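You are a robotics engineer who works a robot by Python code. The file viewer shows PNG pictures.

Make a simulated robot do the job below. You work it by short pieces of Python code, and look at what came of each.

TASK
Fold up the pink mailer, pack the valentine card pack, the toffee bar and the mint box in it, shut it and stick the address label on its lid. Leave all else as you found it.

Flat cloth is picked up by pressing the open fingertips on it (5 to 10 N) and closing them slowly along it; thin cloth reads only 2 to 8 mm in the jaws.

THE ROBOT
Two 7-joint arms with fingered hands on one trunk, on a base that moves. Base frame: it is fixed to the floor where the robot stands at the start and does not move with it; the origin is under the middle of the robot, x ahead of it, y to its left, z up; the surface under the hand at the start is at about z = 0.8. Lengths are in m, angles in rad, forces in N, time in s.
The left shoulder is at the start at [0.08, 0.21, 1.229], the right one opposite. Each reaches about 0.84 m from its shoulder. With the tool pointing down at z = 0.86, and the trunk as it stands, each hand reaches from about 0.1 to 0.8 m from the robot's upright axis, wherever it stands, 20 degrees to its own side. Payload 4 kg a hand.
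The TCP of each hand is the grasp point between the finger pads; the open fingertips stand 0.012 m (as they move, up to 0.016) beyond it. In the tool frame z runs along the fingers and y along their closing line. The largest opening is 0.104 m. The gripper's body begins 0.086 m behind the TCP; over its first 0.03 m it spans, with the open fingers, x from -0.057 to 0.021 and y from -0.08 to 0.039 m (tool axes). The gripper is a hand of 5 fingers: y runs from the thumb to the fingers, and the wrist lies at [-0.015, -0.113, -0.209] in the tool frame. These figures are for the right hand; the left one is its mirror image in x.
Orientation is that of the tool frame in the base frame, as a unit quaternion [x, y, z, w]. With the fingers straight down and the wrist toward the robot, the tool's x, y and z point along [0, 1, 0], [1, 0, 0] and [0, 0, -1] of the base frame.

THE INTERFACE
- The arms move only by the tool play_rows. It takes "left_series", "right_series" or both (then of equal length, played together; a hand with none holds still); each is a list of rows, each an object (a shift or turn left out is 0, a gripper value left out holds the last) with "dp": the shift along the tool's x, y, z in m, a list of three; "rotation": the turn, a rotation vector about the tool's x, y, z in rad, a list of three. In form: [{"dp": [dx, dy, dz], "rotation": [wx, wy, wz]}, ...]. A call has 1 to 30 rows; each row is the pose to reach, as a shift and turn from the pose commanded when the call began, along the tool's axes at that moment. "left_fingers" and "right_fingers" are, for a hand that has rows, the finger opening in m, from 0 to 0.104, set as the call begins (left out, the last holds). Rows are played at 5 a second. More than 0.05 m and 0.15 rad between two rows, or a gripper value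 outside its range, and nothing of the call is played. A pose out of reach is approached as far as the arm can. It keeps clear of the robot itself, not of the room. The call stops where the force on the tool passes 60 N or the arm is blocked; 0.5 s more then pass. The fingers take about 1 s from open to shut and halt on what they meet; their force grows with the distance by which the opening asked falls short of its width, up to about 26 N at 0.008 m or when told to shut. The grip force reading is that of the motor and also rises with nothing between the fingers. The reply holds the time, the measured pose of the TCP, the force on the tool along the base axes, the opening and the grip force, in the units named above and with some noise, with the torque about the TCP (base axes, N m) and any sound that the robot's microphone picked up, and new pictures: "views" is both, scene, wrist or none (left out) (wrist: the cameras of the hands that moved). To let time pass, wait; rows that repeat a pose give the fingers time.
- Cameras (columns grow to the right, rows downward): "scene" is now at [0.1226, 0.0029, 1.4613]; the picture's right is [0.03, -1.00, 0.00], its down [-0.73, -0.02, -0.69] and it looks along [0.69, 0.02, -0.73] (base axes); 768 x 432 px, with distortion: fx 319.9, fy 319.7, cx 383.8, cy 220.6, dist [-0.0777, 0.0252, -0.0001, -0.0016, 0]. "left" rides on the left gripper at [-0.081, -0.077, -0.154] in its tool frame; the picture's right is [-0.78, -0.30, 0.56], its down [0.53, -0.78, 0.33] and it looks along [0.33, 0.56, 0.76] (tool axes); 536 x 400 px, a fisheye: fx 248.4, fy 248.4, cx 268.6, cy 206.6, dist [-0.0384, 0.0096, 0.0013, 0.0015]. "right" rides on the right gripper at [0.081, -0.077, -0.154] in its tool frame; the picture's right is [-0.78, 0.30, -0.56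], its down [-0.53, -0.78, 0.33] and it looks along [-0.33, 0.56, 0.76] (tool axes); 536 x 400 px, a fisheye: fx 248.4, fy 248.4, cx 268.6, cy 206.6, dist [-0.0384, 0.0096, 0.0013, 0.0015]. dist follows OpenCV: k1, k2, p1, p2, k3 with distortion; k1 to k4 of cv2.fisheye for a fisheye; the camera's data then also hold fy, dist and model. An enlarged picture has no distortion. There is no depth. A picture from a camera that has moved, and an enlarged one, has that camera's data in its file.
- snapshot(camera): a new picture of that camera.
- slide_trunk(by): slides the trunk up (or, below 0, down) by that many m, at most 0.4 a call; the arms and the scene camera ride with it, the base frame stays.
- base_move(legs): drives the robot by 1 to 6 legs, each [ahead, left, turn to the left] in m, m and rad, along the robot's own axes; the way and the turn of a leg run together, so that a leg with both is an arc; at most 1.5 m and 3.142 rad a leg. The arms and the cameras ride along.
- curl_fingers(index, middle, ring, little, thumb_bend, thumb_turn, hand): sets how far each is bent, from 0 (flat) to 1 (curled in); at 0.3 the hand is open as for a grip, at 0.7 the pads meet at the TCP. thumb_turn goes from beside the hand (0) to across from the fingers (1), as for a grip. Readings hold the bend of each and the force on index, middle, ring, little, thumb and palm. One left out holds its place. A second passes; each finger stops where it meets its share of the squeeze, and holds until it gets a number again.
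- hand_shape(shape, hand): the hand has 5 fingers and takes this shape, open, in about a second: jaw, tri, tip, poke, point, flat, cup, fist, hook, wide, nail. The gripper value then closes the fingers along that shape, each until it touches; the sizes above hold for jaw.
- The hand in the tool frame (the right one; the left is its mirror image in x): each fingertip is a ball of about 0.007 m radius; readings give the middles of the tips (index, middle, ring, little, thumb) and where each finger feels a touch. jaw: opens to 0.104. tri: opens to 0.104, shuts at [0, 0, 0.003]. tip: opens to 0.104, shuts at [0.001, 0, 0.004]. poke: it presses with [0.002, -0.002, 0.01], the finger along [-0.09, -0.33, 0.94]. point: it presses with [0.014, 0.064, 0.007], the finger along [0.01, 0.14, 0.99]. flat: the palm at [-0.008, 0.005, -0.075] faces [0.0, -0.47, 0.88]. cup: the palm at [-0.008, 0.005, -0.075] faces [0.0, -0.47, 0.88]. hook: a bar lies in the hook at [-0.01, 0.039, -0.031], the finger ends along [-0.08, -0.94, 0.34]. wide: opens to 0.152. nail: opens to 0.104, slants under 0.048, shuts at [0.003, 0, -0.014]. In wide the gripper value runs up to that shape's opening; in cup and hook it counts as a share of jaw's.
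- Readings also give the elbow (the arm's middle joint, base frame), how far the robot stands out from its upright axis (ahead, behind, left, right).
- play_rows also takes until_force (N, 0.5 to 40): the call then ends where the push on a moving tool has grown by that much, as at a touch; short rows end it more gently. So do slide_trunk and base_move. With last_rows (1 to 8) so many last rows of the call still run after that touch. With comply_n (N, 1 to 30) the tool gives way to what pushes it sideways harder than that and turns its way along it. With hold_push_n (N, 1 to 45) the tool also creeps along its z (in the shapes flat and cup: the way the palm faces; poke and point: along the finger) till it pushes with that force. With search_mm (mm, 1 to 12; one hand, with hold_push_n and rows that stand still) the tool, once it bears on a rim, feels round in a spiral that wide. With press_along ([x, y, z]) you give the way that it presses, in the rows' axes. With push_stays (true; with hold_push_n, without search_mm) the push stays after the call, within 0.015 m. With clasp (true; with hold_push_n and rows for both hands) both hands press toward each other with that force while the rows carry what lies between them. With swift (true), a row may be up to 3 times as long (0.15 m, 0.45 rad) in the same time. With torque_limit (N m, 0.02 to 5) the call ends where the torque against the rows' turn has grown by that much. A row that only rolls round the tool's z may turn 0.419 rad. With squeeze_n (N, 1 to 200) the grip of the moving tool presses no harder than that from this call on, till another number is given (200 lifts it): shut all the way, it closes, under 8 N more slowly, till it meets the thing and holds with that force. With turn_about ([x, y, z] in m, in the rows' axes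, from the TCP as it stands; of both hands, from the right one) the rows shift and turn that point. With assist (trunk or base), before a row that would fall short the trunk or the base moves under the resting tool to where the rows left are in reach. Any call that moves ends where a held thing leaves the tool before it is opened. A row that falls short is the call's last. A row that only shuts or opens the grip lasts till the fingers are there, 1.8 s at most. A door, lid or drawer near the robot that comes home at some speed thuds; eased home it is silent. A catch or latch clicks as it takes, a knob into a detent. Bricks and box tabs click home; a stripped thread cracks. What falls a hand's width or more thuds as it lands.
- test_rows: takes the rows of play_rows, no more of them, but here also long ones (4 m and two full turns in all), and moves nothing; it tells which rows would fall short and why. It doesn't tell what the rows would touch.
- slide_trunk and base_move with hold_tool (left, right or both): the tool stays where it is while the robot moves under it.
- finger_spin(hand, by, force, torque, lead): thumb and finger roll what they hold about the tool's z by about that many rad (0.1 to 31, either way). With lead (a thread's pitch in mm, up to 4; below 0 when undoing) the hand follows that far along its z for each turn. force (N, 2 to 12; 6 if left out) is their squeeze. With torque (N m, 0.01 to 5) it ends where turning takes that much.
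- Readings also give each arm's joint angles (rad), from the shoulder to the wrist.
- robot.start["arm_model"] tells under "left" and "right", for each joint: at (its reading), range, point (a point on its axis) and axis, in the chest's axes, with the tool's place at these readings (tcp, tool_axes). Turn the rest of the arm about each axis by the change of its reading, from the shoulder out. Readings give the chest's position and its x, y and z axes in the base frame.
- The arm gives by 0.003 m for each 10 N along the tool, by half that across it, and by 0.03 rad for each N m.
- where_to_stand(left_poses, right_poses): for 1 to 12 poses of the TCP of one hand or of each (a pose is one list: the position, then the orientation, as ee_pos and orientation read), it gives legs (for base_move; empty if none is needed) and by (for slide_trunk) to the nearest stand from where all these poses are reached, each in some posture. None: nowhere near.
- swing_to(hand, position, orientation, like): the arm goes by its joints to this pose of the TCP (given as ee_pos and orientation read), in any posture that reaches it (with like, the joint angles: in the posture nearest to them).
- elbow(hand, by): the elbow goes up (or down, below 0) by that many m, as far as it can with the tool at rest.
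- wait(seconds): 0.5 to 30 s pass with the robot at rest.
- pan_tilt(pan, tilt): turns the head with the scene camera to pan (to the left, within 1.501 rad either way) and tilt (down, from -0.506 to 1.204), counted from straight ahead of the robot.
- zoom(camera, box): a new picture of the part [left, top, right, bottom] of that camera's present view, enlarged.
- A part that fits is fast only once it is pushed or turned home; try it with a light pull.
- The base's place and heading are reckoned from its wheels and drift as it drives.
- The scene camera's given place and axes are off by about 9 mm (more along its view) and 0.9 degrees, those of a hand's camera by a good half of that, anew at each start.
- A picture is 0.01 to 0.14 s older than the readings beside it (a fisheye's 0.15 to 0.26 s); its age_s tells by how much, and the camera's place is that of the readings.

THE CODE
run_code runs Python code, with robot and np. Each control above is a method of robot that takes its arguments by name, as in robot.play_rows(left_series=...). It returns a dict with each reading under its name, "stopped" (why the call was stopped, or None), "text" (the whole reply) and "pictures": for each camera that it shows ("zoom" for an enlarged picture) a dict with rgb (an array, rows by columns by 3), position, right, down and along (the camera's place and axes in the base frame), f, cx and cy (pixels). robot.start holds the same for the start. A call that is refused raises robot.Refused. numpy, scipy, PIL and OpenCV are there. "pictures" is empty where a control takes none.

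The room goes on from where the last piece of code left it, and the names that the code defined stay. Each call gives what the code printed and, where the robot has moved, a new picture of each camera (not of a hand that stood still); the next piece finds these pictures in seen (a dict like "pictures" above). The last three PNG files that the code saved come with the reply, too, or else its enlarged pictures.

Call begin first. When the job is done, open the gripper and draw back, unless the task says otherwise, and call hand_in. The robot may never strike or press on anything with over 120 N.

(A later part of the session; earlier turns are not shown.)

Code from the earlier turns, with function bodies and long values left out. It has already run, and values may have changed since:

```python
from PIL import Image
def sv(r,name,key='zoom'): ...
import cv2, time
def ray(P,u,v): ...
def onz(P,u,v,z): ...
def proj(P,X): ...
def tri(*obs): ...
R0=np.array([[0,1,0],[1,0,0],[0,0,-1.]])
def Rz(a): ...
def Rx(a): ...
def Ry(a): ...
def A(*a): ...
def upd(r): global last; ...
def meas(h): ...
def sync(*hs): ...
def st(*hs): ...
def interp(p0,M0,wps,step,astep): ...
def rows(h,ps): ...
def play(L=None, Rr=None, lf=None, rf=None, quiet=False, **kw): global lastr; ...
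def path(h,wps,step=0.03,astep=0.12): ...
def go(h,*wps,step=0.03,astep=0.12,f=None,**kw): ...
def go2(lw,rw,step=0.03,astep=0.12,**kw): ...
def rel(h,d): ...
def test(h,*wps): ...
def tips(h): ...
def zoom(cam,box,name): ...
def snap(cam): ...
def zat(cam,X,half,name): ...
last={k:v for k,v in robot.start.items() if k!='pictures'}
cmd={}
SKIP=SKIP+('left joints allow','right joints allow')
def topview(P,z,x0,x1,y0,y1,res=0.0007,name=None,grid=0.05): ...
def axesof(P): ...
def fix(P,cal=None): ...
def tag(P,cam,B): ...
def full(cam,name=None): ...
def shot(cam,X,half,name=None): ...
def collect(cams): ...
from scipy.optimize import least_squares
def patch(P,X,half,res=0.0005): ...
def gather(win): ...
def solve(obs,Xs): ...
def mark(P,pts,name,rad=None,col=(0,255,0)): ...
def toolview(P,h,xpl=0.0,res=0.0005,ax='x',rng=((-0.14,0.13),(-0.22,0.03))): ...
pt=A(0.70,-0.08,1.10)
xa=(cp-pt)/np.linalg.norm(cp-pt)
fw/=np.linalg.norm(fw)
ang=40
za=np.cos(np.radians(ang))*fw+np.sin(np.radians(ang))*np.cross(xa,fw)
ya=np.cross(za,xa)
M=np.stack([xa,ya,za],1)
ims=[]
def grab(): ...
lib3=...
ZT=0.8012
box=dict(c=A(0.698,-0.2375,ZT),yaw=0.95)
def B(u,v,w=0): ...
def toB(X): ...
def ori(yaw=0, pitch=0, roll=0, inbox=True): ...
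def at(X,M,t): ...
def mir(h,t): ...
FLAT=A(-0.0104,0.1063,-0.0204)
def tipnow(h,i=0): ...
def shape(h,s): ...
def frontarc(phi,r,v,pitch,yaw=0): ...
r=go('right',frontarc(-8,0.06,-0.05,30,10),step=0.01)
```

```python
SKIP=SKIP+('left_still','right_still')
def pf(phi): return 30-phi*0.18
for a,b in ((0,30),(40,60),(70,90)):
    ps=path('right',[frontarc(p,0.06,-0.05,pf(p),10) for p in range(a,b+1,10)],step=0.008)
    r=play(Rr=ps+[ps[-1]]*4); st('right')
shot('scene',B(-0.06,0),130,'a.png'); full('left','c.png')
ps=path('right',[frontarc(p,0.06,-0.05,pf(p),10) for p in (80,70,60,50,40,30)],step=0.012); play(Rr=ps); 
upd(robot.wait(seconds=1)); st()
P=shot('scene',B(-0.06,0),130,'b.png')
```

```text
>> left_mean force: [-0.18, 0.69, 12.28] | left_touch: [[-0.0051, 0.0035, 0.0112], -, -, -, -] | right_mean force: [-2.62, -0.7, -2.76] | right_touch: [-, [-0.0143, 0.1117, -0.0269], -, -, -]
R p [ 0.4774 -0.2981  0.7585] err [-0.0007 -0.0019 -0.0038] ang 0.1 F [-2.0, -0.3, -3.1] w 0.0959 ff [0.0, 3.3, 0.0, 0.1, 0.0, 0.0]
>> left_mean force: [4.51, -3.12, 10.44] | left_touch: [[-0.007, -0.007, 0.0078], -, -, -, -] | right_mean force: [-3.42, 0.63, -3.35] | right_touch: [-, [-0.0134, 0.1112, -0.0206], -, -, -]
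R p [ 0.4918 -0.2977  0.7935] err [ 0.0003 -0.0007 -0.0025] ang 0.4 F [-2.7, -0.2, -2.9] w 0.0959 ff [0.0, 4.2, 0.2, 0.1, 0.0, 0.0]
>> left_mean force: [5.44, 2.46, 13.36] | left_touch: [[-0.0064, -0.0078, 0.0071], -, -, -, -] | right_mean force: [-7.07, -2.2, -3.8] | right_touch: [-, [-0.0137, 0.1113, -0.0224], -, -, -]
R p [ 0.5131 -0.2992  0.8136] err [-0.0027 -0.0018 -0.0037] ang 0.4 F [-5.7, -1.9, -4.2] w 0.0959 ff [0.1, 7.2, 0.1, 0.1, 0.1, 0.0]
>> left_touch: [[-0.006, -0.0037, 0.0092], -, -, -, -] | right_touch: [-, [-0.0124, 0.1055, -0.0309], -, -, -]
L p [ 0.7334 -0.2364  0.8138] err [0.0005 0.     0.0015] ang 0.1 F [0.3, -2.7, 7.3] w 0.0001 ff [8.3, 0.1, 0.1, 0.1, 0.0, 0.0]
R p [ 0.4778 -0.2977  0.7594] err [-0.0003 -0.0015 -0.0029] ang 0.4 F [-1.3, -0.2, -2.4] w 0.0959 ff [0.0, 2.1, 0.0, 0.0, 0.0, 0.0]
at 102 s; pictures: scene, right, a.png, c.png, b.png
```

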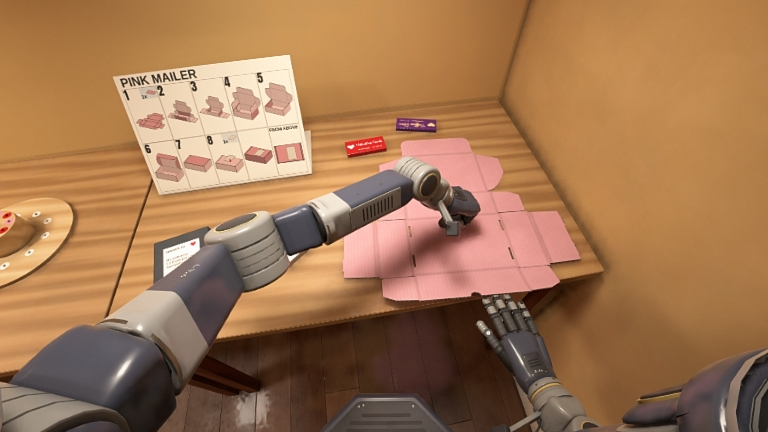

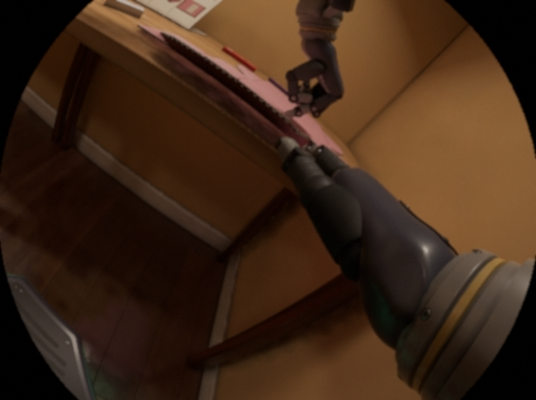

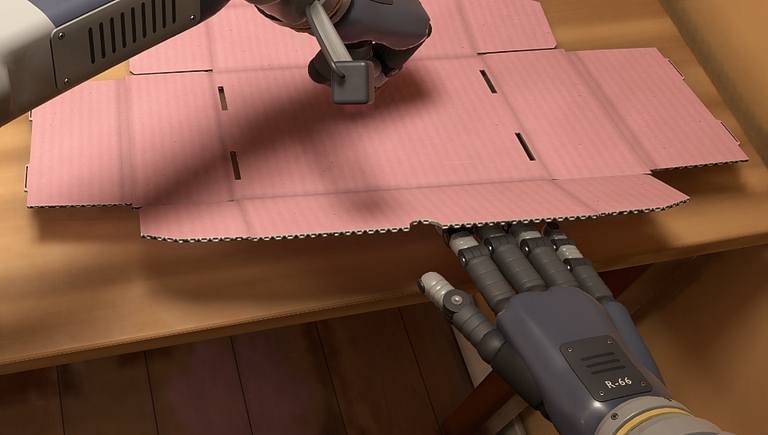

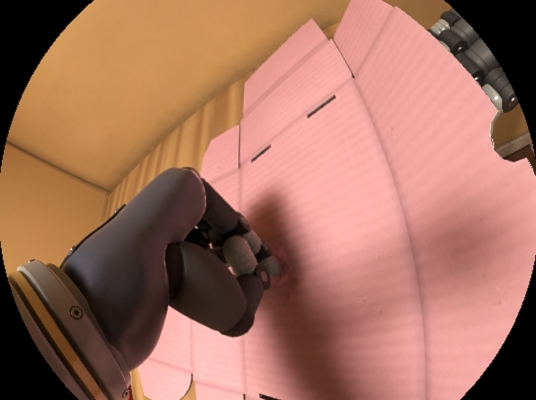

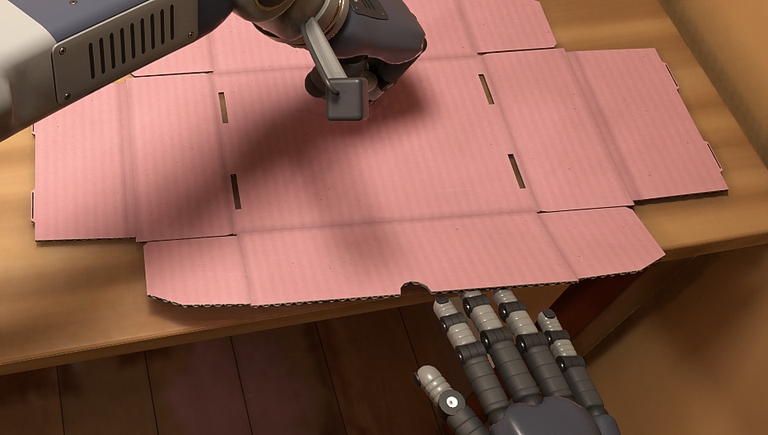

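```python
go('right',frontarc(10,0.063,-0.05,30,10),frontarc(-8,0.065,-0.05,30,10),step=0.012)
go('left',rel('left',[0,0,0.04]),(B(0,0.25,0.2),ori(-40)))
upd(robot.wait(seconds=1))
lib4=r'''
G=dict(hu=0.076,hv=0.117,H=0.0735,ev=0.1135,EL=0.0735,SO=0.074,ST=0.009,SI=0.069,LL=0.150,lv=0.1065,WL=0.065,TL=0.068)
ANG=dict(f=0,b=0,lid=0,tuck=0,efl=0,efr=0,ebl=0,ebr=0,sl=0,sr=0,s1l=0,s1r=0,s2l=0,s2r=0,wl=0,wr=0)
def panels(a=None,bx=None):
    a={**ANG,**(a or {})}; g=G; out={}; bx=bx or box
    def child(fr,o,e,ang):
        # fr=(origin,axes[x out,y along,z normal]); o origin in the parent; e outward dir in the parent; fold up by ang
        O,M=fr; e=A(*e); n=A(0,0,1); t=np.radians(ang)
        x=np.cos(t)*e+np.sin(t)*n; z=-np.sin(t)*e+np.cos(t)*n
        return O+M@A(*o),M@np.stack([x,np.cross(z,x),z],1)
    def poly(name,fr,pts): out[name]=(fr,np.array([fr[0]+fr[1]@A(p[0],p[1],0) for p in pts]))
    def rect(name,fr,L,w): poly(name,fr,[(0,-w),(L,-w),(L,w),(0,w)])
    base=(bx['c']+A(0,0,0.0013),Rz(bx['yaw']))
    poly('base',base,[(-g['hu'],-g['hv']),(g['hu'],-g['hv']),(g['hu'],g['hv']),(-g['hu'],g['hv'])])
    for s,n in ((1,'l'),(-1,'r')):
        for k,q in ((1,'b'),(-1,'f')): poly('slot'+n+q,base,[(k*0.025,s*0.1092),(k*0.056,s*0.1092),(k*0.056,s*0.1142),(k*0.025,s*0.1142)])
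    for k,q in ((-1,'f'),(1,'b')):
        fr=child(base,(k*g['hu'],0,0),(k,0,0),a[q]); rect(q,fr,g['H'],g['ev'])
        for s,n in ((1,'l'),(-1,'r')):
            sy=s*k; e=child(fr,(0,sy*g['ev'],0),(0,sy,0),a['e'+q+n]); m=-sy
            poly('e'+q+n,e,[(0,m*0.003),(g['EL'],m*0.003),(g['EL'],m*0.057),(0.05,m*0.069),(0,m*0.071)])
        if q=='b':
            lid=child(fr,(g['H']+0.001,0,0),(1,0,0),a['lid']); rect('lid',lid,g['LL'],g['lv'])
            t=child(lid,(g['LL'],0,0),(1,0,0),a['tuck']); T=g['TL']
            poly('tuck',t,[(0,-0.103),(T-0.02,-0.103),(T-0.006,-0.097),(T,-0.083),(T,0.083),(T-0.006,0.097),(T-0.02,0.103),(0,0.103)])
            for s,n in ((1,'l'),(-1,'r')):
                w=child(lid,(0,s*g['lv'],0),(0,s,0),a['w'+n]); m=-s
                poly('w'+n,w,[(0,m*0.003),(0.02,m*0.007),(0.035,m*0.018),(0.05,m*0.036),(g['WL'],m*0.065),(g['WL'],m*0.120),(0,m*0.143)])
    for s,n in ((1,'l'),(-1,'r')):
        o=child(base,(0,s*g['hv'],0),(0,s,0),a['s'+n]); rect('s'+n,o,g['SO'],0.078)
        t=child(o,(g['SO'],0,0),(1,0,0),a['s1'+n]); rect('s1'+n,t,g['ST'],0.074)
        i=child(t,(g['ST'],0,0),(1,0,0),a['s2'+n]); rect('s2'+n,i,g['SI'],0.071)
    return out
def overlay(P,name,a=None,only=None,col=(0,255,0)):
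    im=P['rgb'].copy()
    for k,(fr,pts) in panels(a).items():
        if only and k not in only: continue
        q=np.concatenate([np.linspace(pts[i],pts[(i+1)%len(pts)],8) for i in range(len(pts))])
        if ((q-P['position'])@P['along']).min()<0.01: continue
        cv2.polylines(im,[np.round(proj(P,q)*8).astype(np.int32)],True,col,1,cv2.LINE_AA,3)
    if name: Image.fromarray(im).save(name)
    return im
def fitbox(P,pairs,z=0.8035):
    # pairs: ((u,v) in box, (px,py))
    a=np.array([p[0] for p in pairs],float); b=np.array([onz(P,*p[1],z)[:2] for p in pairs])
    ac=a-a.mean(0); bc=b-b.mean(0); th=np.arctan2((ac[:,0]*bc[:,1]-ac[:,1]*bc[:,0]).sum(),(ac*bc).sum())
    box['yaw']=np.degrees(th); M=Rz(box['yaw'])[:2,:2]; c=b.mean(0)-M@a.mean(0); box['c']=A(*c,ZT)
    print(box,'res',np.abs(a@M.T+c-b).max())
'''
exec(lib4)
P=shot('scene',B(0,0),140,'a.png'); overlay(P,'b.png')
```

```text
>> left_touch: [[-0.0063, -0.0072, 0.0086], -, -, -, -]
R p [ 0.4777 -0.2945  0.7117] err [ 0.0004  0.0006 -0.0025] ang 0.6 F [-0.6, 0.2, 0.1] w 0.0959 ff [0.0, 0.0, 0.0, 0.1, 0.0, 0.0]
L p [0.6927 0.0142 0.9952] err [-0.0012  0.0017 -0.006 ] ang 0.4 F [0.9, -0.1, 0.2] w 0.0001 ff [0.0, 0.0, 0.0, 0.1, 0.1, 0.1]
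at 109 s; pictures: scene, right, left, a.png, b.png
```

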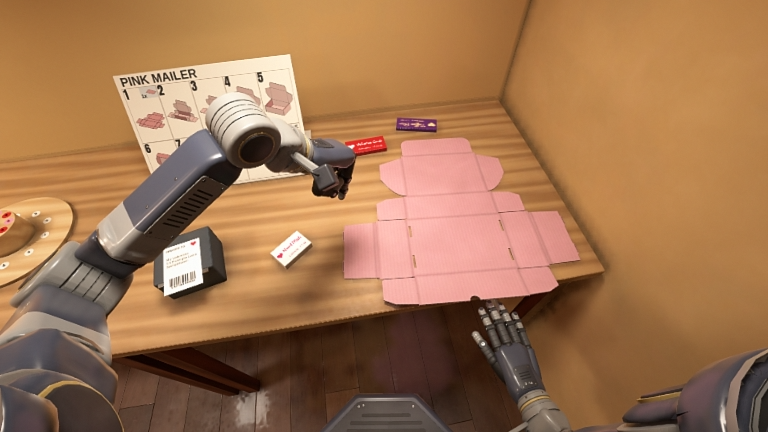

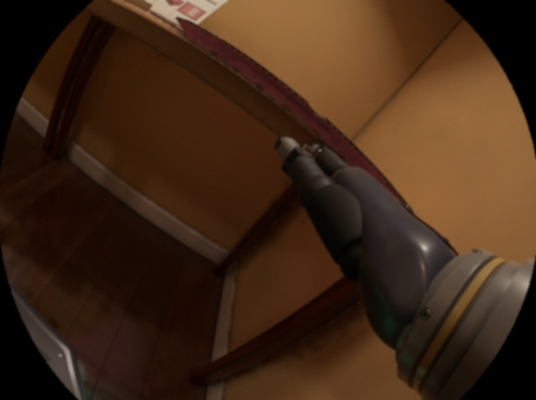

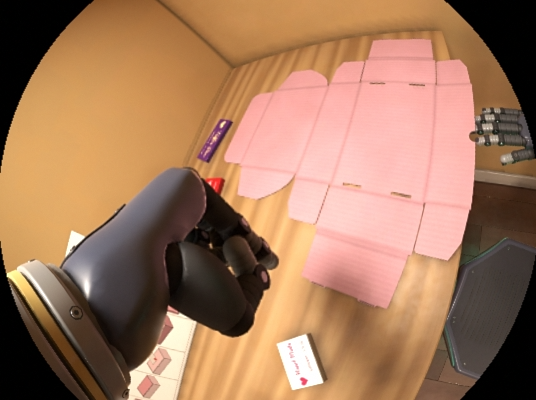

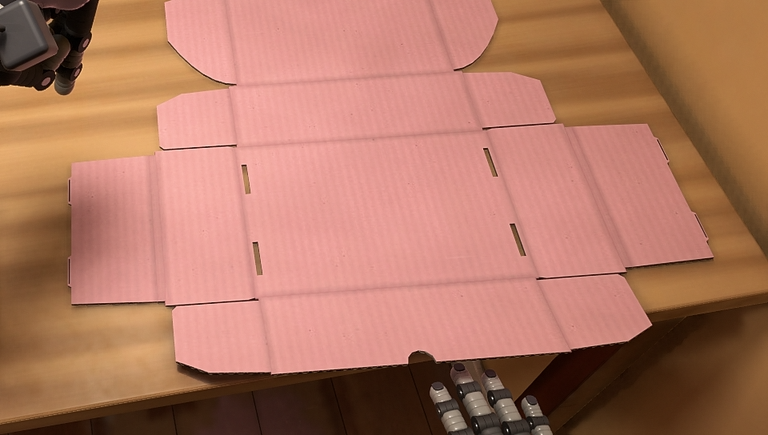

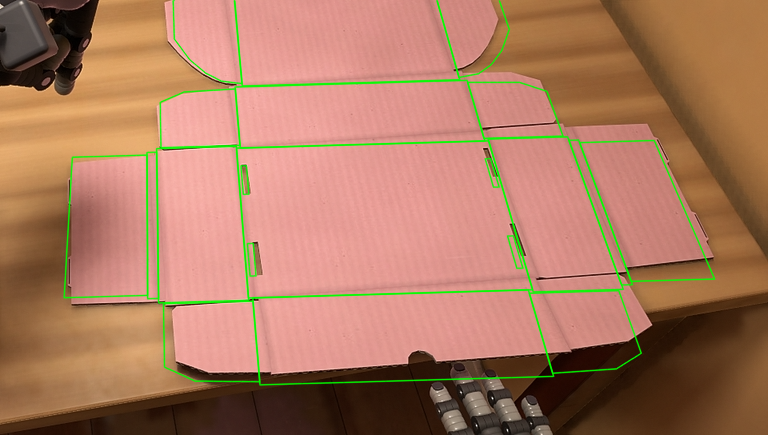

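```python
SL={'lb':(0.0405,0.1117),'lf':(-0.0405,0.1117),'rb':(0.0405,-0.1117),'rf':(-0.0405,-0.1117)}
fitbox(P,[(SL['lb'],(245.5,179)),(SL['lf'],(257,258.5)),(SL['rb'],(490,162)),(SL['rf'],(517,239))])
def fitang(keys,obs,show=True):
    # obs: (P,panel,vertex,(px,py))
    def res(x):
        pn=panels(dict(zip(keys,x))); return np.concatenate([proj(P,pn[n][1][i])[0]-A(*uv) for P,n,i,uv in obs])
    s=least_squares(res,[ANG[k] for k in keys]); ANG.update(zip(keys,map(float,s.x)))
    if show: print({k:round(ANG[k],1) for k in keys},'res',s.fun.round(1))
print(proj(P,panels()['f'][1]))
fitang(['f'],[(P,'f',1,(271,372)),(P,'f',2,(571,349))])
overlay(P,'a.png'); Pl=shot('left',B(-0.02,0),120); overlay(Pl,'b.png')
```

```text
{'c': array([ 0.7034, -0.2402,  0.8012]), 'yaw': np.float64(3.8023958020432422)} res 0.00035737597059426474
[[260.4333 297.4039]
 [272.95   384.1723]
 [562.0072 361.6479]
 [532.0672 277.0823]]
{'f': 15.2} res [ 3.4 -0.2 -1.2 -0.1]
at 109 s; pictures: a.png, b.png
```

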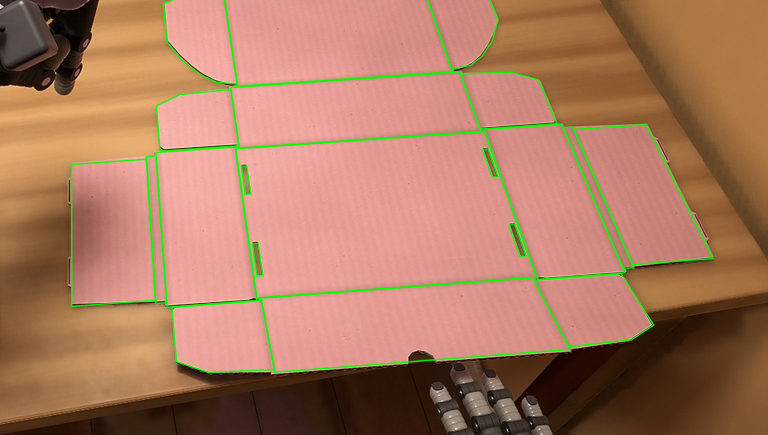

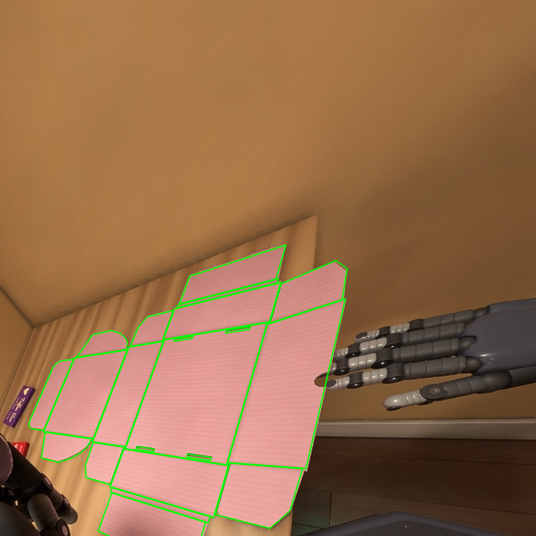

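```python
def pin(h,u,v,M,F=18,t=None,z0=0.012):
    t=tipnow(h,0) if t is None else t
    go(h,at(B(u,v,0.0095+z0),M,t),step=0.02)
    go(h,rel(h,[0,0,-z0-0.008]),step=0.004,until_force=3,quiet=True)
    k=dict(L=[cmd[h]]*8) if h=='left' else dict(Rr=[cmd[h]]*8)
    play(**k,hold_push_n=F,push_stays=True,press_along=(cmd[h][1].T@A(0,0,-1)).tolist()); st(h); print('tip',toB(tips(h)[0]))
Ml=ori(-85,0,-20)
test('left',at(B(-0.01,0,0.1),Ml,tipnow('left')),at(B(-0.01,0,0.01),Ml,tipnow('left')))
go('left',at(B(-0.01,0,0.1),Ml,tipnow('left')))
pin('left',-0.01,0,Ml)
FLAT=tipnow('right',1)
go('right',frontarc(-8,0.075,-0.01,30,5),frontarc(5,0.06,-0.01,30,5),step=0.012)
for a,b in ((15,45),(50,90)):
    ps=path('right',[frontarc(p,0.058,-0.01,pf(p),5) for p in range(a,b+1,10)],step=0.008)
    r=play(Rr=ps+[ps[-1]]*4); st('right')
P=shot('scene',B(0,0),140); overlay(P,'a.png',dict(f=90))
```

```text
every row is in reach
left fingertips at the last pose, as now bent (base frame): [[0.692, -0.237, 0.804], [0.72, -0.23, 0.847], [0.737, -0.225, 0.849], [0.75, -0.221, 0.851], [0.704, -0.234, 0.846]]
L p [ 0.6954 -0.24    0.8973] err [-0.0018  0.001  -0.0063] ang 0.4 F [0.5, -0.3, -1.1] w 0.0001 ff [0.0, 0.0, 0.1, 0.0, 0.0, 0.1]
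L p [ 0.6943 -0.2376  0.8177] err [-0.0029  0.0034 -0.0074] ang 0.7 F [0.2, -1.0, -0.2] w 0.0001 ff [0.1, 0.0, 0.0, 0.1, 0.1, 0.0]
STOPPED stopped in row 3 (left hand): the force on the tool changed by as much as was asked; the commanded pose now lies on the row's line, as far along as the tool got
L p [ 0.6956 -0.2388  0.8129] err [0. 0. 0.] ang 0.0 F [-0.5, 0.7, 0.6] w 0.0001 ff [0.7, 0.0, 0.1, 0.0, 0.0, 0.0]
>> left_mean force: [-1.37, -0.11, 15.5] | left_touch: [[0.0027, 0.0, 0.0079], -, -, -, -] | right_mean force: [-0.01, 0.06, -0.11]
L p [ 0.6946 -0.2392  0.8123] err [0. 0. 0.] ang 0.0 F [-1.7, 0.8, 18.2] w 0.0001 ff [18.1, 0.1, 0.0, 0.1, 0.1, 0.1]
tip [-0.0122  0.0034  0.0104]
>> left_touch: [[0.0031, 0.0012, 0.009], -, -, -, -] | right_touch: [-, [-0.0071, 0.1118, -0.0162], -, -, -]
R p [ 0.4829 -0.2596  0.7271] err [-0.0019  0.0008 -0.0025] ang 0.3 F [-3.8, -0.7, -0.9] w 0.0959 ff [0.0, 3.6, 0.0, 0.1, 0.0, 0.1]
>> left_mean force: [-1.34, 4.22, 18.56] | left_touch: [[0.0033, 0.0052, 0.0097], -, -, -, -] | right_mean force: [-2.26, -0.86, -5.01] | right_touch: [-, [-0.0147, 0.1128, -0.0173], -, -, -]
R p [ 0.4881 -0.2606  0.7769] err [-0.0013  0.0003 -0.0033] ang 0.8 F [-2.1, -1.0, -5.2] w 0.0959 ff [0.1, 5.6, 0.0, 0.0, 0.1, 0.1]
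>> left_mean force: [1.62, -3.13, 16.04] | left_touch: [[0.0027, 0.0009, 0.0075], -, -, -, -] | right_mean force: [-2.92, -0.04, -1.25] | right_touch: [-, [-0.0151, 0.1158, -0.0204], -, -, -]
R p [ 0.5197 -0.2583  0.8149] err [-0.001   0.0011 -0.0017] ang 0.3 F [-2.3, -0.1, -1.3] w 0.0959 ff [0.0, 3.9, 0.0, 0.0, 0.0, 0.1]
at 125 s; pictures: scene, right, left, a.png
```

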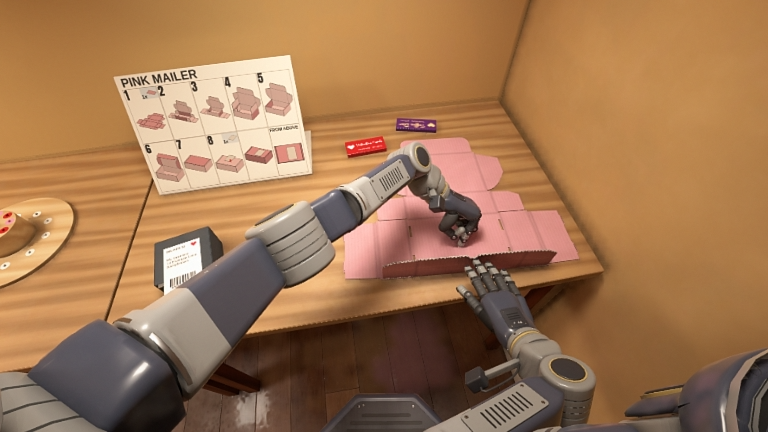

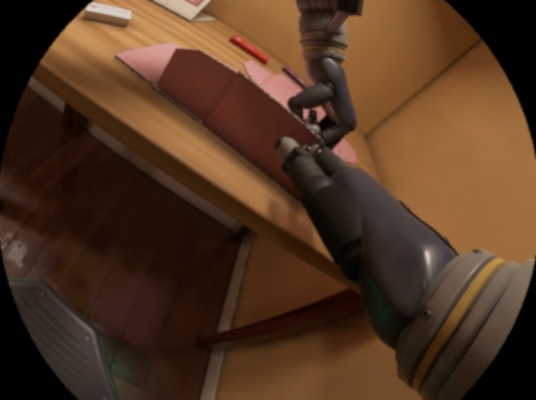

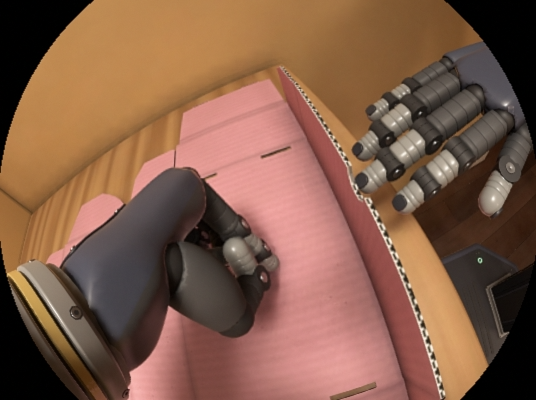

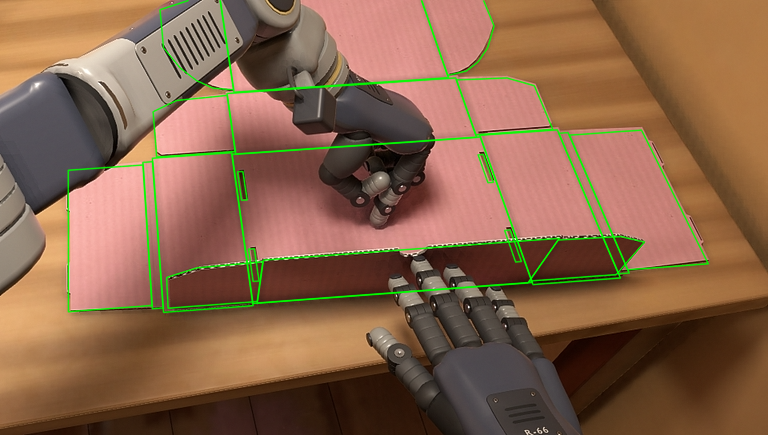

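```python
ps=path('right',[frontarc(p,0.058,-0.02,pf(p),5) for p in (80,70,60,50,40,30)],step=0.012); play(Rr=ps,quiet=True)
upd(robot.wait(seconds=1)); st()
P=shot('scene',B(0,0),140,'a.png')
for a in (40,50,60,70): print(a,proj(P,panels(dict(f=a))['f'][1][1:3]).ravel())
```

```text
L p [ 0.6973 -0.2417  0.8125] err [ 0.0027 -0.0025  0.0002] ang 0.3 F [-0.3, -0.6, 17.2] w 0.0001 ff [17.2, 0.1, 0.0, 0.1, 0.0, 0.0]
R p [ 0.4848 -0.2699  0.7606] err [-0.0006  0.001  -0.002 ] ang 0.4 F [-0.9, 0.2, -0.8] w 0.0959 ff [0.0, 0.0, 0.0, 0.1, 0.0, 0.1]
40 [270.9597 343.8124 571.827  320.8049]
50 [270.1825 327.3798 572.0501 304.4705]
60 [268.954  310.0607 570.7682 287.3399]
70 [267.3248 292.5637 568.0346 270.1121]
at 128 s; pictures: scene, right, a.png
```

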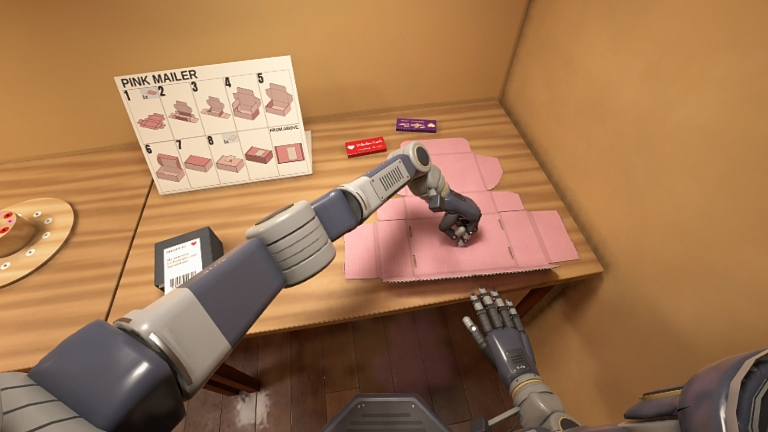

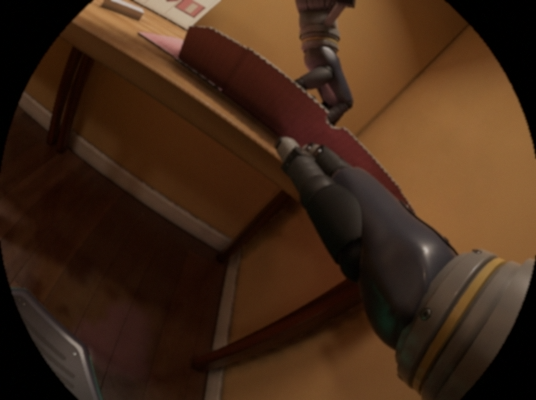

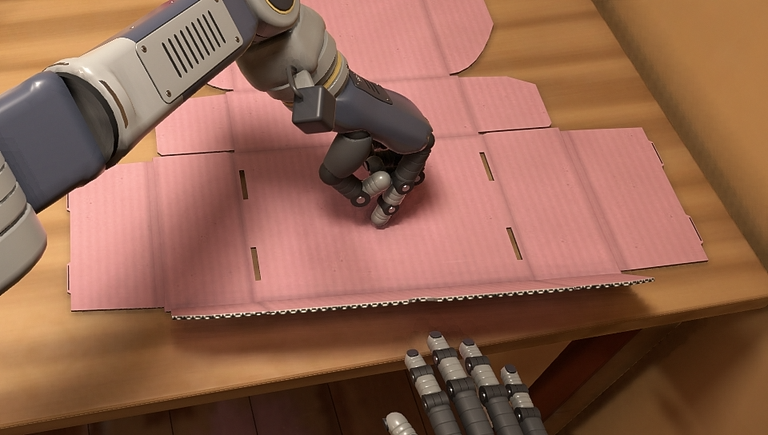

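```python
ps=path('right',[frontarc(p,0.056,-0.02,pf(p),5) for p in list(range(40,121,10))+[122]],step=0.008); play(Rr=ps+[ps[-1]]*4); st()
P=shot('scene',B(0,0),140); overlay(P,'b.png',dict(f=122),only=['f','base'])
ps=path('right',[frontarc(p,0.056,-0.02,pf(p),5) for p in (110,100,90,80,70,60,50)],step=0.012); play(Rr=ps,quiet=True)
upd(robot.wait(seconds=1)); st()
P=shot('scene',B(0,0),140); overlay(P,'a.png',dict(f=90),only=['f','base'])
```

```text
>> left_mean force: [0.78, 0.18, 19.05] | left_touch: [[0.0034, 0.0033, 0.0095], -, -, -, -] | right_mean force: [-3.91, -0.15, 0.0] | right_touch: [-, [-0.0153, 0.1141, -0.0219], -, -, -]
L p [ 0.6969 -0.2397  0.8135] err [ 0.0023 -0.0005  0.0012] ang 0.4 F [1.0, -0.2, 17.9] w 0.0001 ff [17.8, 0.0, 0.1, 0.0, 0.0, 0.0]
R p [ 0.5486 -0.2676  0.8188] err [ 0.0002  0.0003 -0.0019] ang 0.3 F [-3.4, -0.3, -0.1] w 0.0959 ff [0.1, 4.2, 0.0, 0.0, 0.0, 0.0]
L p [ 0.6969 -0.24    0.8133] err [ 0.0023 -0.0008  0.001 ] ang 0.4 F [1.1, -0.2, 18.8] w 0.0001 ff [17.6, 0.1, 0.0, 0.1, 0.0, 0.1]
R p [ 0.4938 -0.2697  0.7817] err [ 0.0001  0.001  -0.0023] ang 0.3 F [-0.6, 0.0, 0.7] w 0.0959 ff [0.1, 0.1, 0.0, 0.0, 0.0, 0.0]
at 136 s; pictures: scene, right, b.png, a.png
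```

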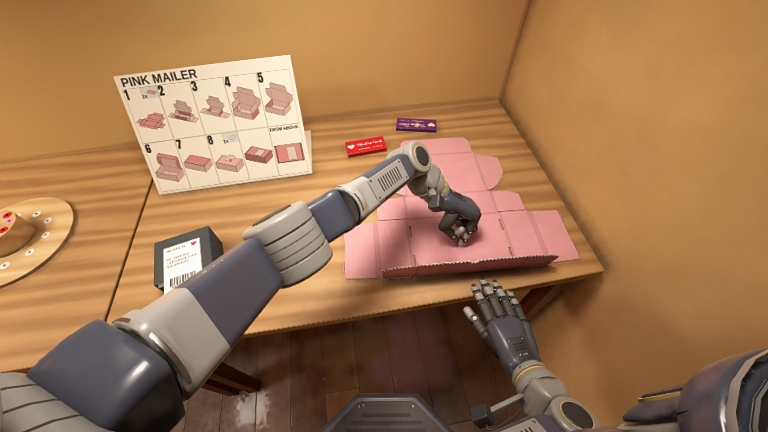

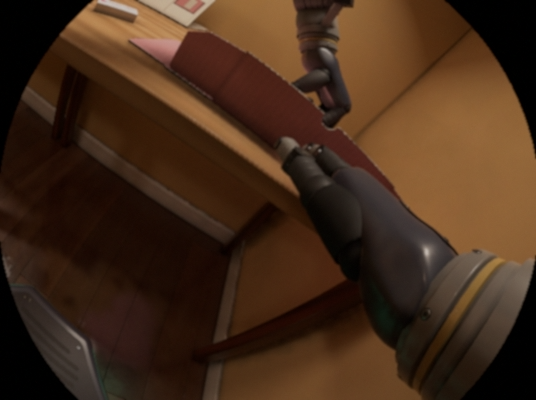

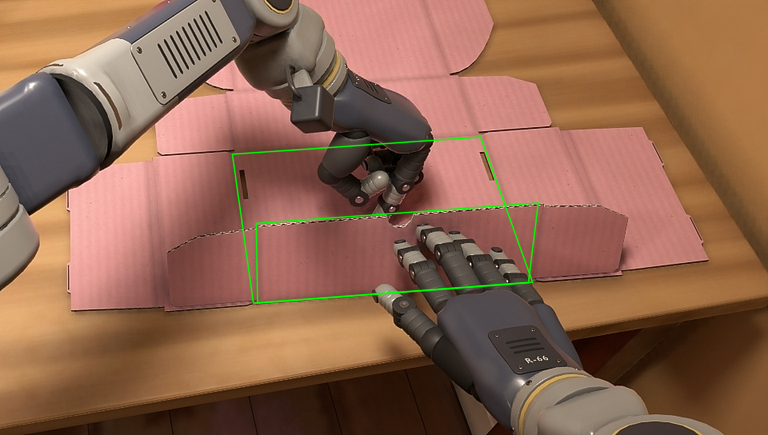

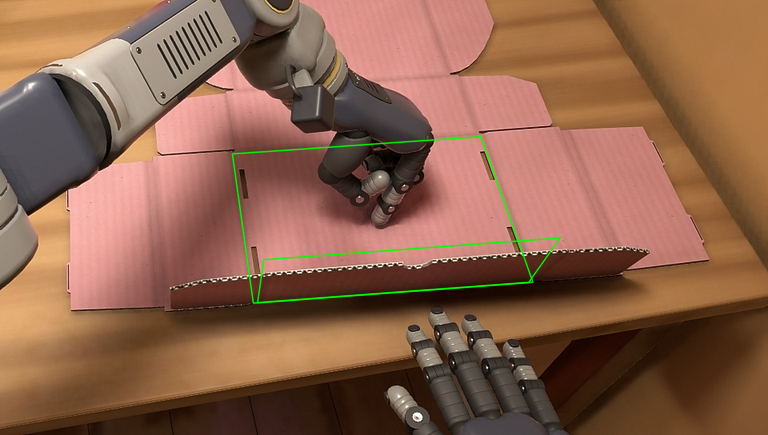

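```python
ps=path('right',[frontarc(p,0.056,-0.02,pf(p),5) for p in list(range(60,131,10))+[133]],step=0.008); play(Rr=ps+[ps[-1]]*4); st()
ps=path('right',[frontarc(p,0.056,-0.02,pf(p),5) for p in (120,110,100,90,80,70,60,50)],step=0.012); play(Rr=ps,quiet=True)
def settle(*hs):
    upd(robot.wait(seconds=0.6)); sync(*hs)
go('left',rel('left',[0,0,0.03])); settle('left')
go2([rel('left',[0,0,0.08]),(B(-0.02,0.33,0.2),ori(-40))],[rel('right',[-0.02,0,0.03]),(A(0.5,-0.42,1.0),ori(10,10))])
settle()
P=shot('scene',B(0,0.05),170,'b.png'); overlay(P,'a.png',dict(f=88))
```

```text
>> left_mean force: [1.84, -5.47, 17.77] | left_touch: [[0.0034, 0.0011, 0.0082], -, -, -, -] | right_mean force: [-4.42, -0.06, 1.12] | right_touch: [-, [-0.0143, 0.1134, -0.0178], -, -, -]
L p [ 0.6982 -0.2424  0.8115] err [ 0.0036 -0.0032 -0.0008] ang 0.5 F [-0.3, -5.0, 18.8] w 0.0001 ff [18.8, 0.0, 0.0, 0.1, 0.0, 0.0]
R p [ 0.5556 -0.2677  0.8184] err [-0.0012 -0.0002 -0.0006] ang 0.8 F [-4.5, -0.8, 0.8] w 0.0959 ff [0.0, 4.6, 0.1, 0.0, 0.0, 0.1]
L p [ 0.6954 -0.239   0.8306] err [ 0.0008  0.0002 -0.0117] ang 0.5 F [0.5, -0.5, 0.2] w 0.0001 ff [0.1, 0.0, 0.0, 0.0, 0.0, 0.0]
L p [0.6592 0.0899 1.0021] err [-0.0023  0.0022  0.0009] ang 0.1 F [-0.7, -0.8, -1.0] w 0.0001 ff [0.0, 0.0, 0.0, 0.0, 0.0, 0.1]
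R p [ 0.4979 -0.4199  0.9999] err [-0.0021  0.0001 -0.0001] ang 0.3 F [-0.2, 0.6, 0.7] w 0.0959 ff [0.1, 0.0, 0.0, 0.0, 0.0, 0.0]
at 148 s; pictures: scene, right, left, b.png, a.png
```

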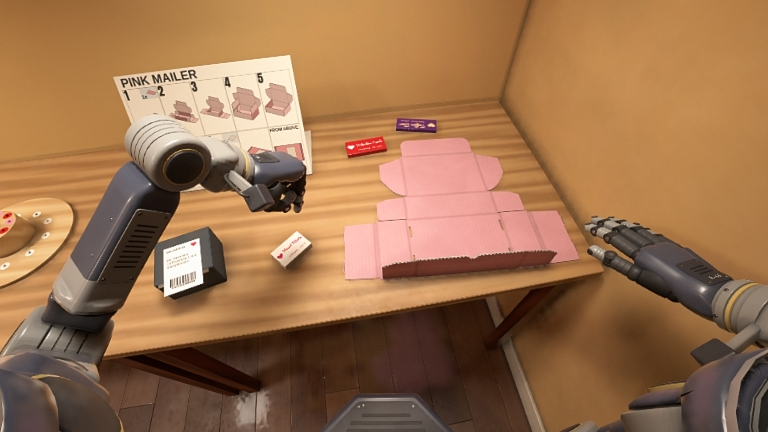

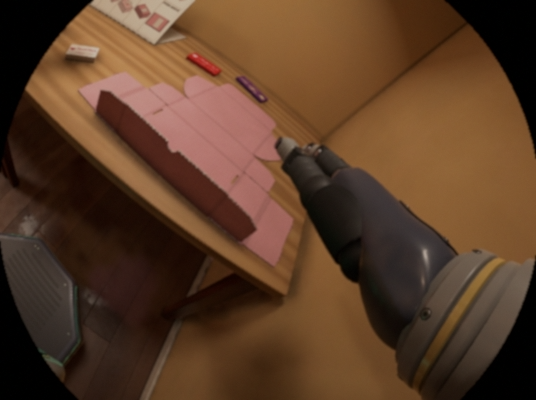

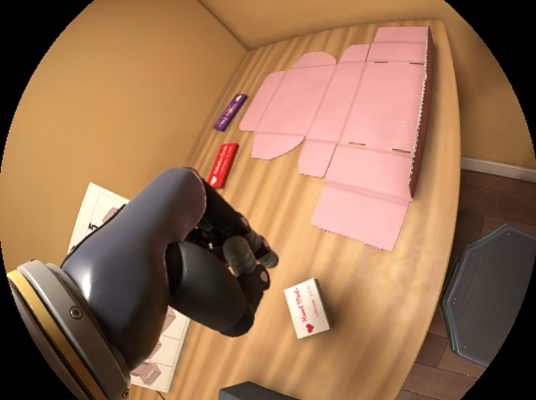

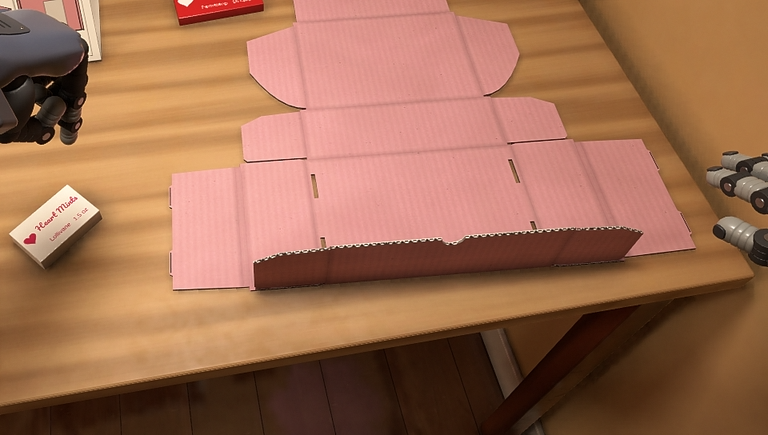

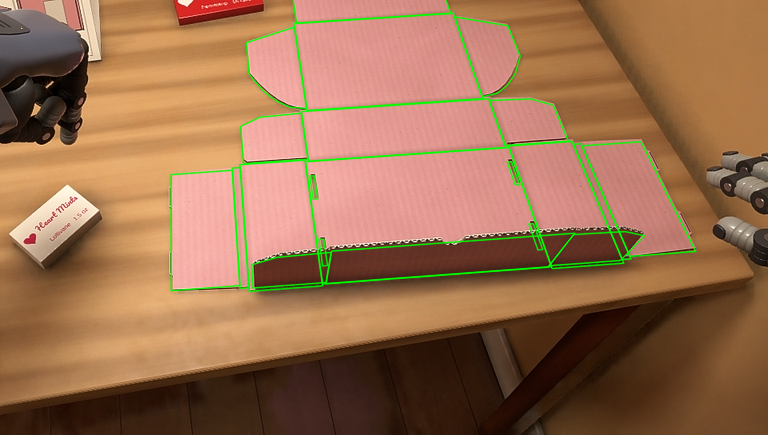

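```python
ANG['f']=89.5
Pt=shot('scene',A(0.75,-0.05,0.8),250)
topview(Pt,ZT,0.42,1.25,-0.62,0.5,res=0.001,name='a.png')
for uv in [(0,404),(400,336),(748,277)]: print(onz(P,*uv,ZT))
```

```text
[0.5046 0.173  0.8012]
[ 0.5643 -0.2     0.8012]
[ 0.621  -0.5556  0.8012]
at 148 s; pictures: a.png
```

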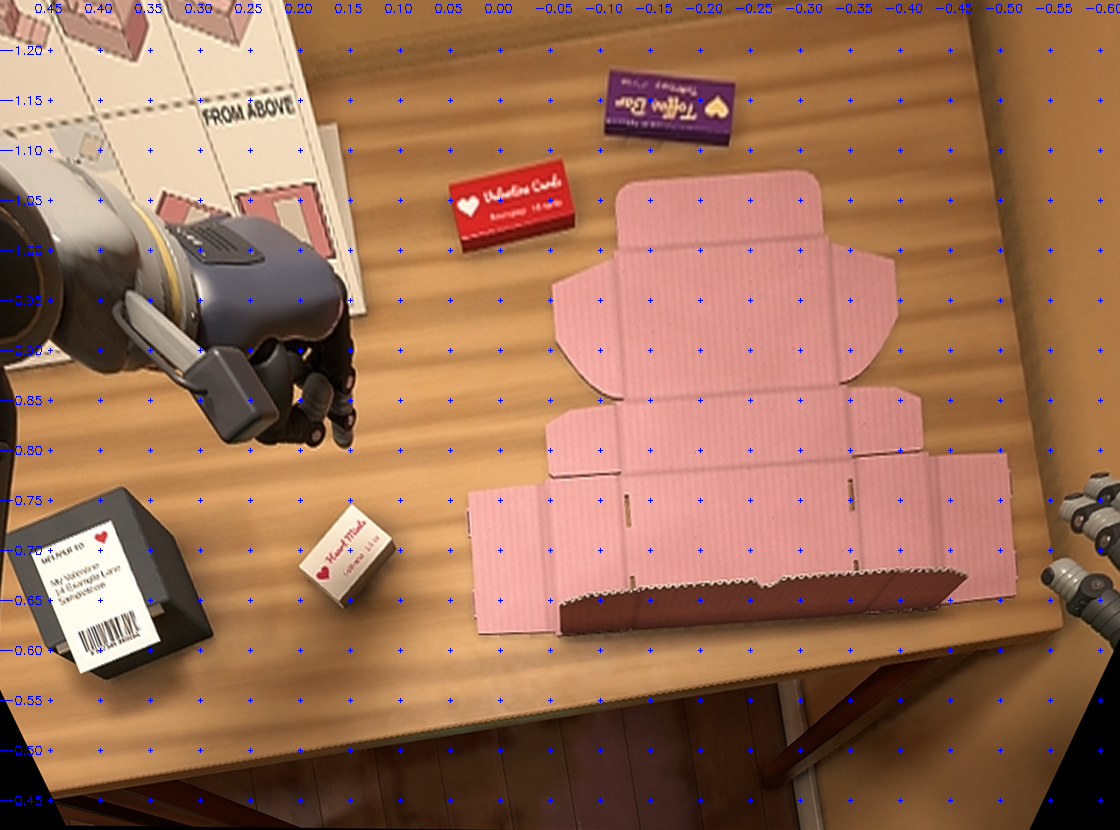

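```python
shape('right','poke')
go2([(A(0.6,0.15,1.02),R0)],[(A(0.6,-0.33,1.02),R0)])
r=upd(robot.base_move(legs=[[-0.09,-0.10,0],[0,0,0.164]])); settle(); print(last['robot x, y, heading'],last['stands out'],last['right_elbow'])
r=robot.pan_tilt(pan=-0.15,tilt=0.9)
P=shot('scene',B(0,0.0),140,'b.png'); overlay(P,'a.png')
```

```text
L p [0.6016 0.1495 1.0199] err [ 0.0016 -0.0005 -0.0001] ang 0.5 F [-0.3, -0.1, -0.8] w 0.0001 ff [0.0, 0.0, 0.1, 0.1, 0.0, 0.0]
R p [ 0.6017 -0.3289  1.0161] err [ 0.0017  0.0011 -0.0039] ang 0.5 F [-0.2, 0.3, -0.3] w 0.0 ff [0.1, 0.1, 0.0, 0.1, 0.1, 0.0]
[0.1118, -0.1577, 0.161] [0.44, 0.27, 0.487, 0.401] [0.3082, -0.4678, 0.9638]
at 155 s; pictures: scene, right, left, b.png, a.png
```

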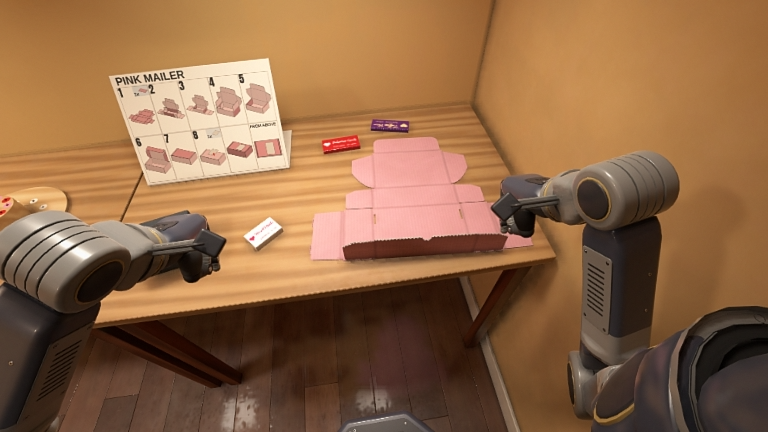

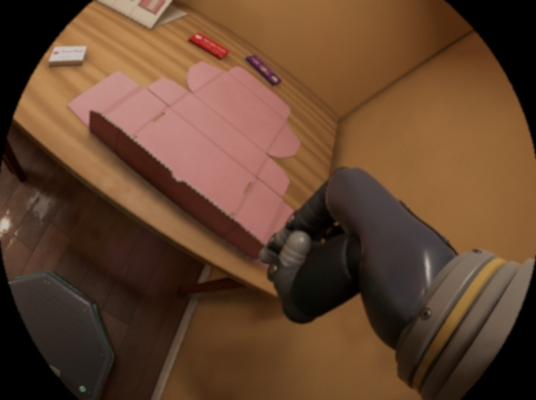

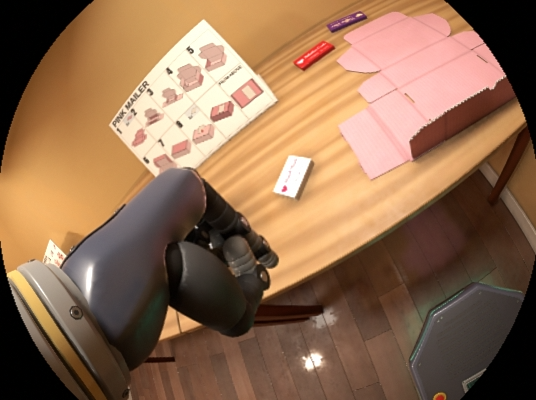

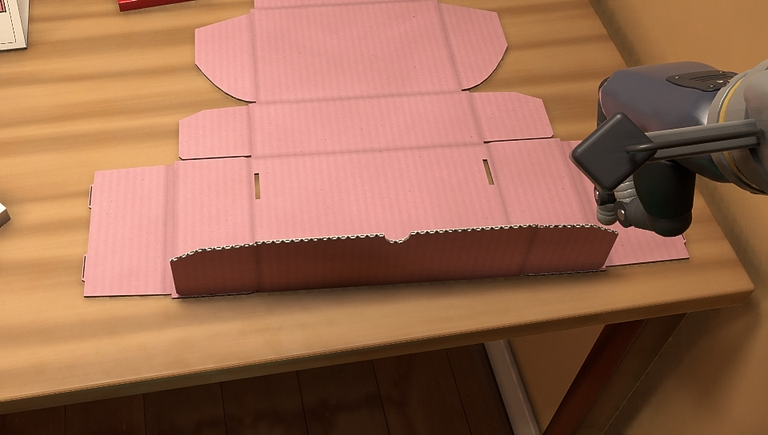

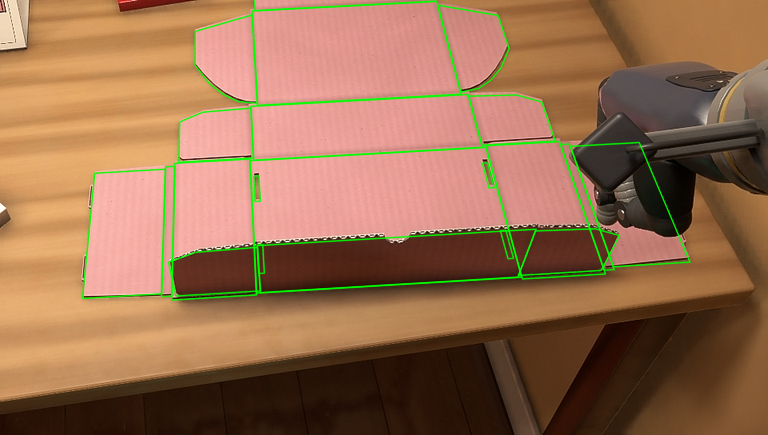

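```python
fitbox(P,[(SL['lb'],(257.5,186)),(SL['rb'],(488.5,172)),((0.071,0.269),(94.5,171.5)),((-0.071,0.269),(84.5,295)),((-0.071,-0.269),(689.5,257.5))])
for uv in [(0,402),(400,341),(750,290)]: print(onz(P,*uv,ZT))
HS=(('left',1),('right',-1))
def two(fn,**kw): return go2(fn('left',1),fn('right',-1),**kw)
two(lambda h,s:[at(B(0.02,s*0.155,0.15),ori(0),tipnow(h)),at(B(0.02,s*0.155,0.02),ori(0),tipnow(h))]); settle()
two(lambda h,s:[at(B(0.02,s*0.155,0.0095-0.003),ori(0),tipnow(h))],step=0.004)
upd(robot.wait(seconds=0.5)); st()
```

```text
{'c': array([ 0.7058, -0.2412,  0.8012]), 'yaw': np.float64(4.038201800345525)} res 0.001053919956380378
[0.5184 0.0756 0.8012]
[ 0.5727 -0.2506  0.8012]
[ 0.6216 -0.5577  0.8012]
L p [ 0.7151 -0.0831  0.8266] err [ 0.0008 -0.0011  0.0025] ang 0.3 F [-0.7, 0.5, 0.4] w 0.0001 ff [0.0, 0.0, 0.0, 0.1, 0.0, 0.1]
R p [ 0.7389 -0.3966  0.8224] err [ 0.0009  0.0003 -0.0021] ang 0.3 F [-0.6, 0.2, -0.1] w 0.0 ff [0.0, 0.1, 0.0, 0.0, 0.1, 0.0]
>> left_touch: [[-0.0056, 0.0018, 0.0101], -, -, -, -]
L p [ 0.7142 -0.0816  0.813 ] err [-0.0001  0.0004  0.0024] ang 0.6 F [0.9, -0.1, 9.1] w 0.0001 ff [8.2, 0.1, 0.0, 0.1, 0.0, 0.1]
R p [ 0.7376 -0.3961  0.8123] err [-0.0004  0.0008  0.0013] ang 0.3 F [-0.2, 0.6, 0.2] w 0.0 ff [0.1, 0.0, 0.0, 0.0, 0.1, 0.1]
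L p [ 0.7143 -0.082   0.8131] err [0.     0.     0.0025] ang 0.6 F [1.4, -0.5, 10.0] w 0.0001 ff [8.7, 0.0, 0.0, 0.1, 0.0, 0.0]
R p [ 0.7377 -0.3962  0.8123] err [-0.0003  0.0007  0.0013] ang 0.3 F [-0.6, -0.2, 0.6] w 0.0 ff [0.1, 0.1, 0.0, 0.0, 0.1, 0.1]
at 162 s; pictures: scene, right, left
```

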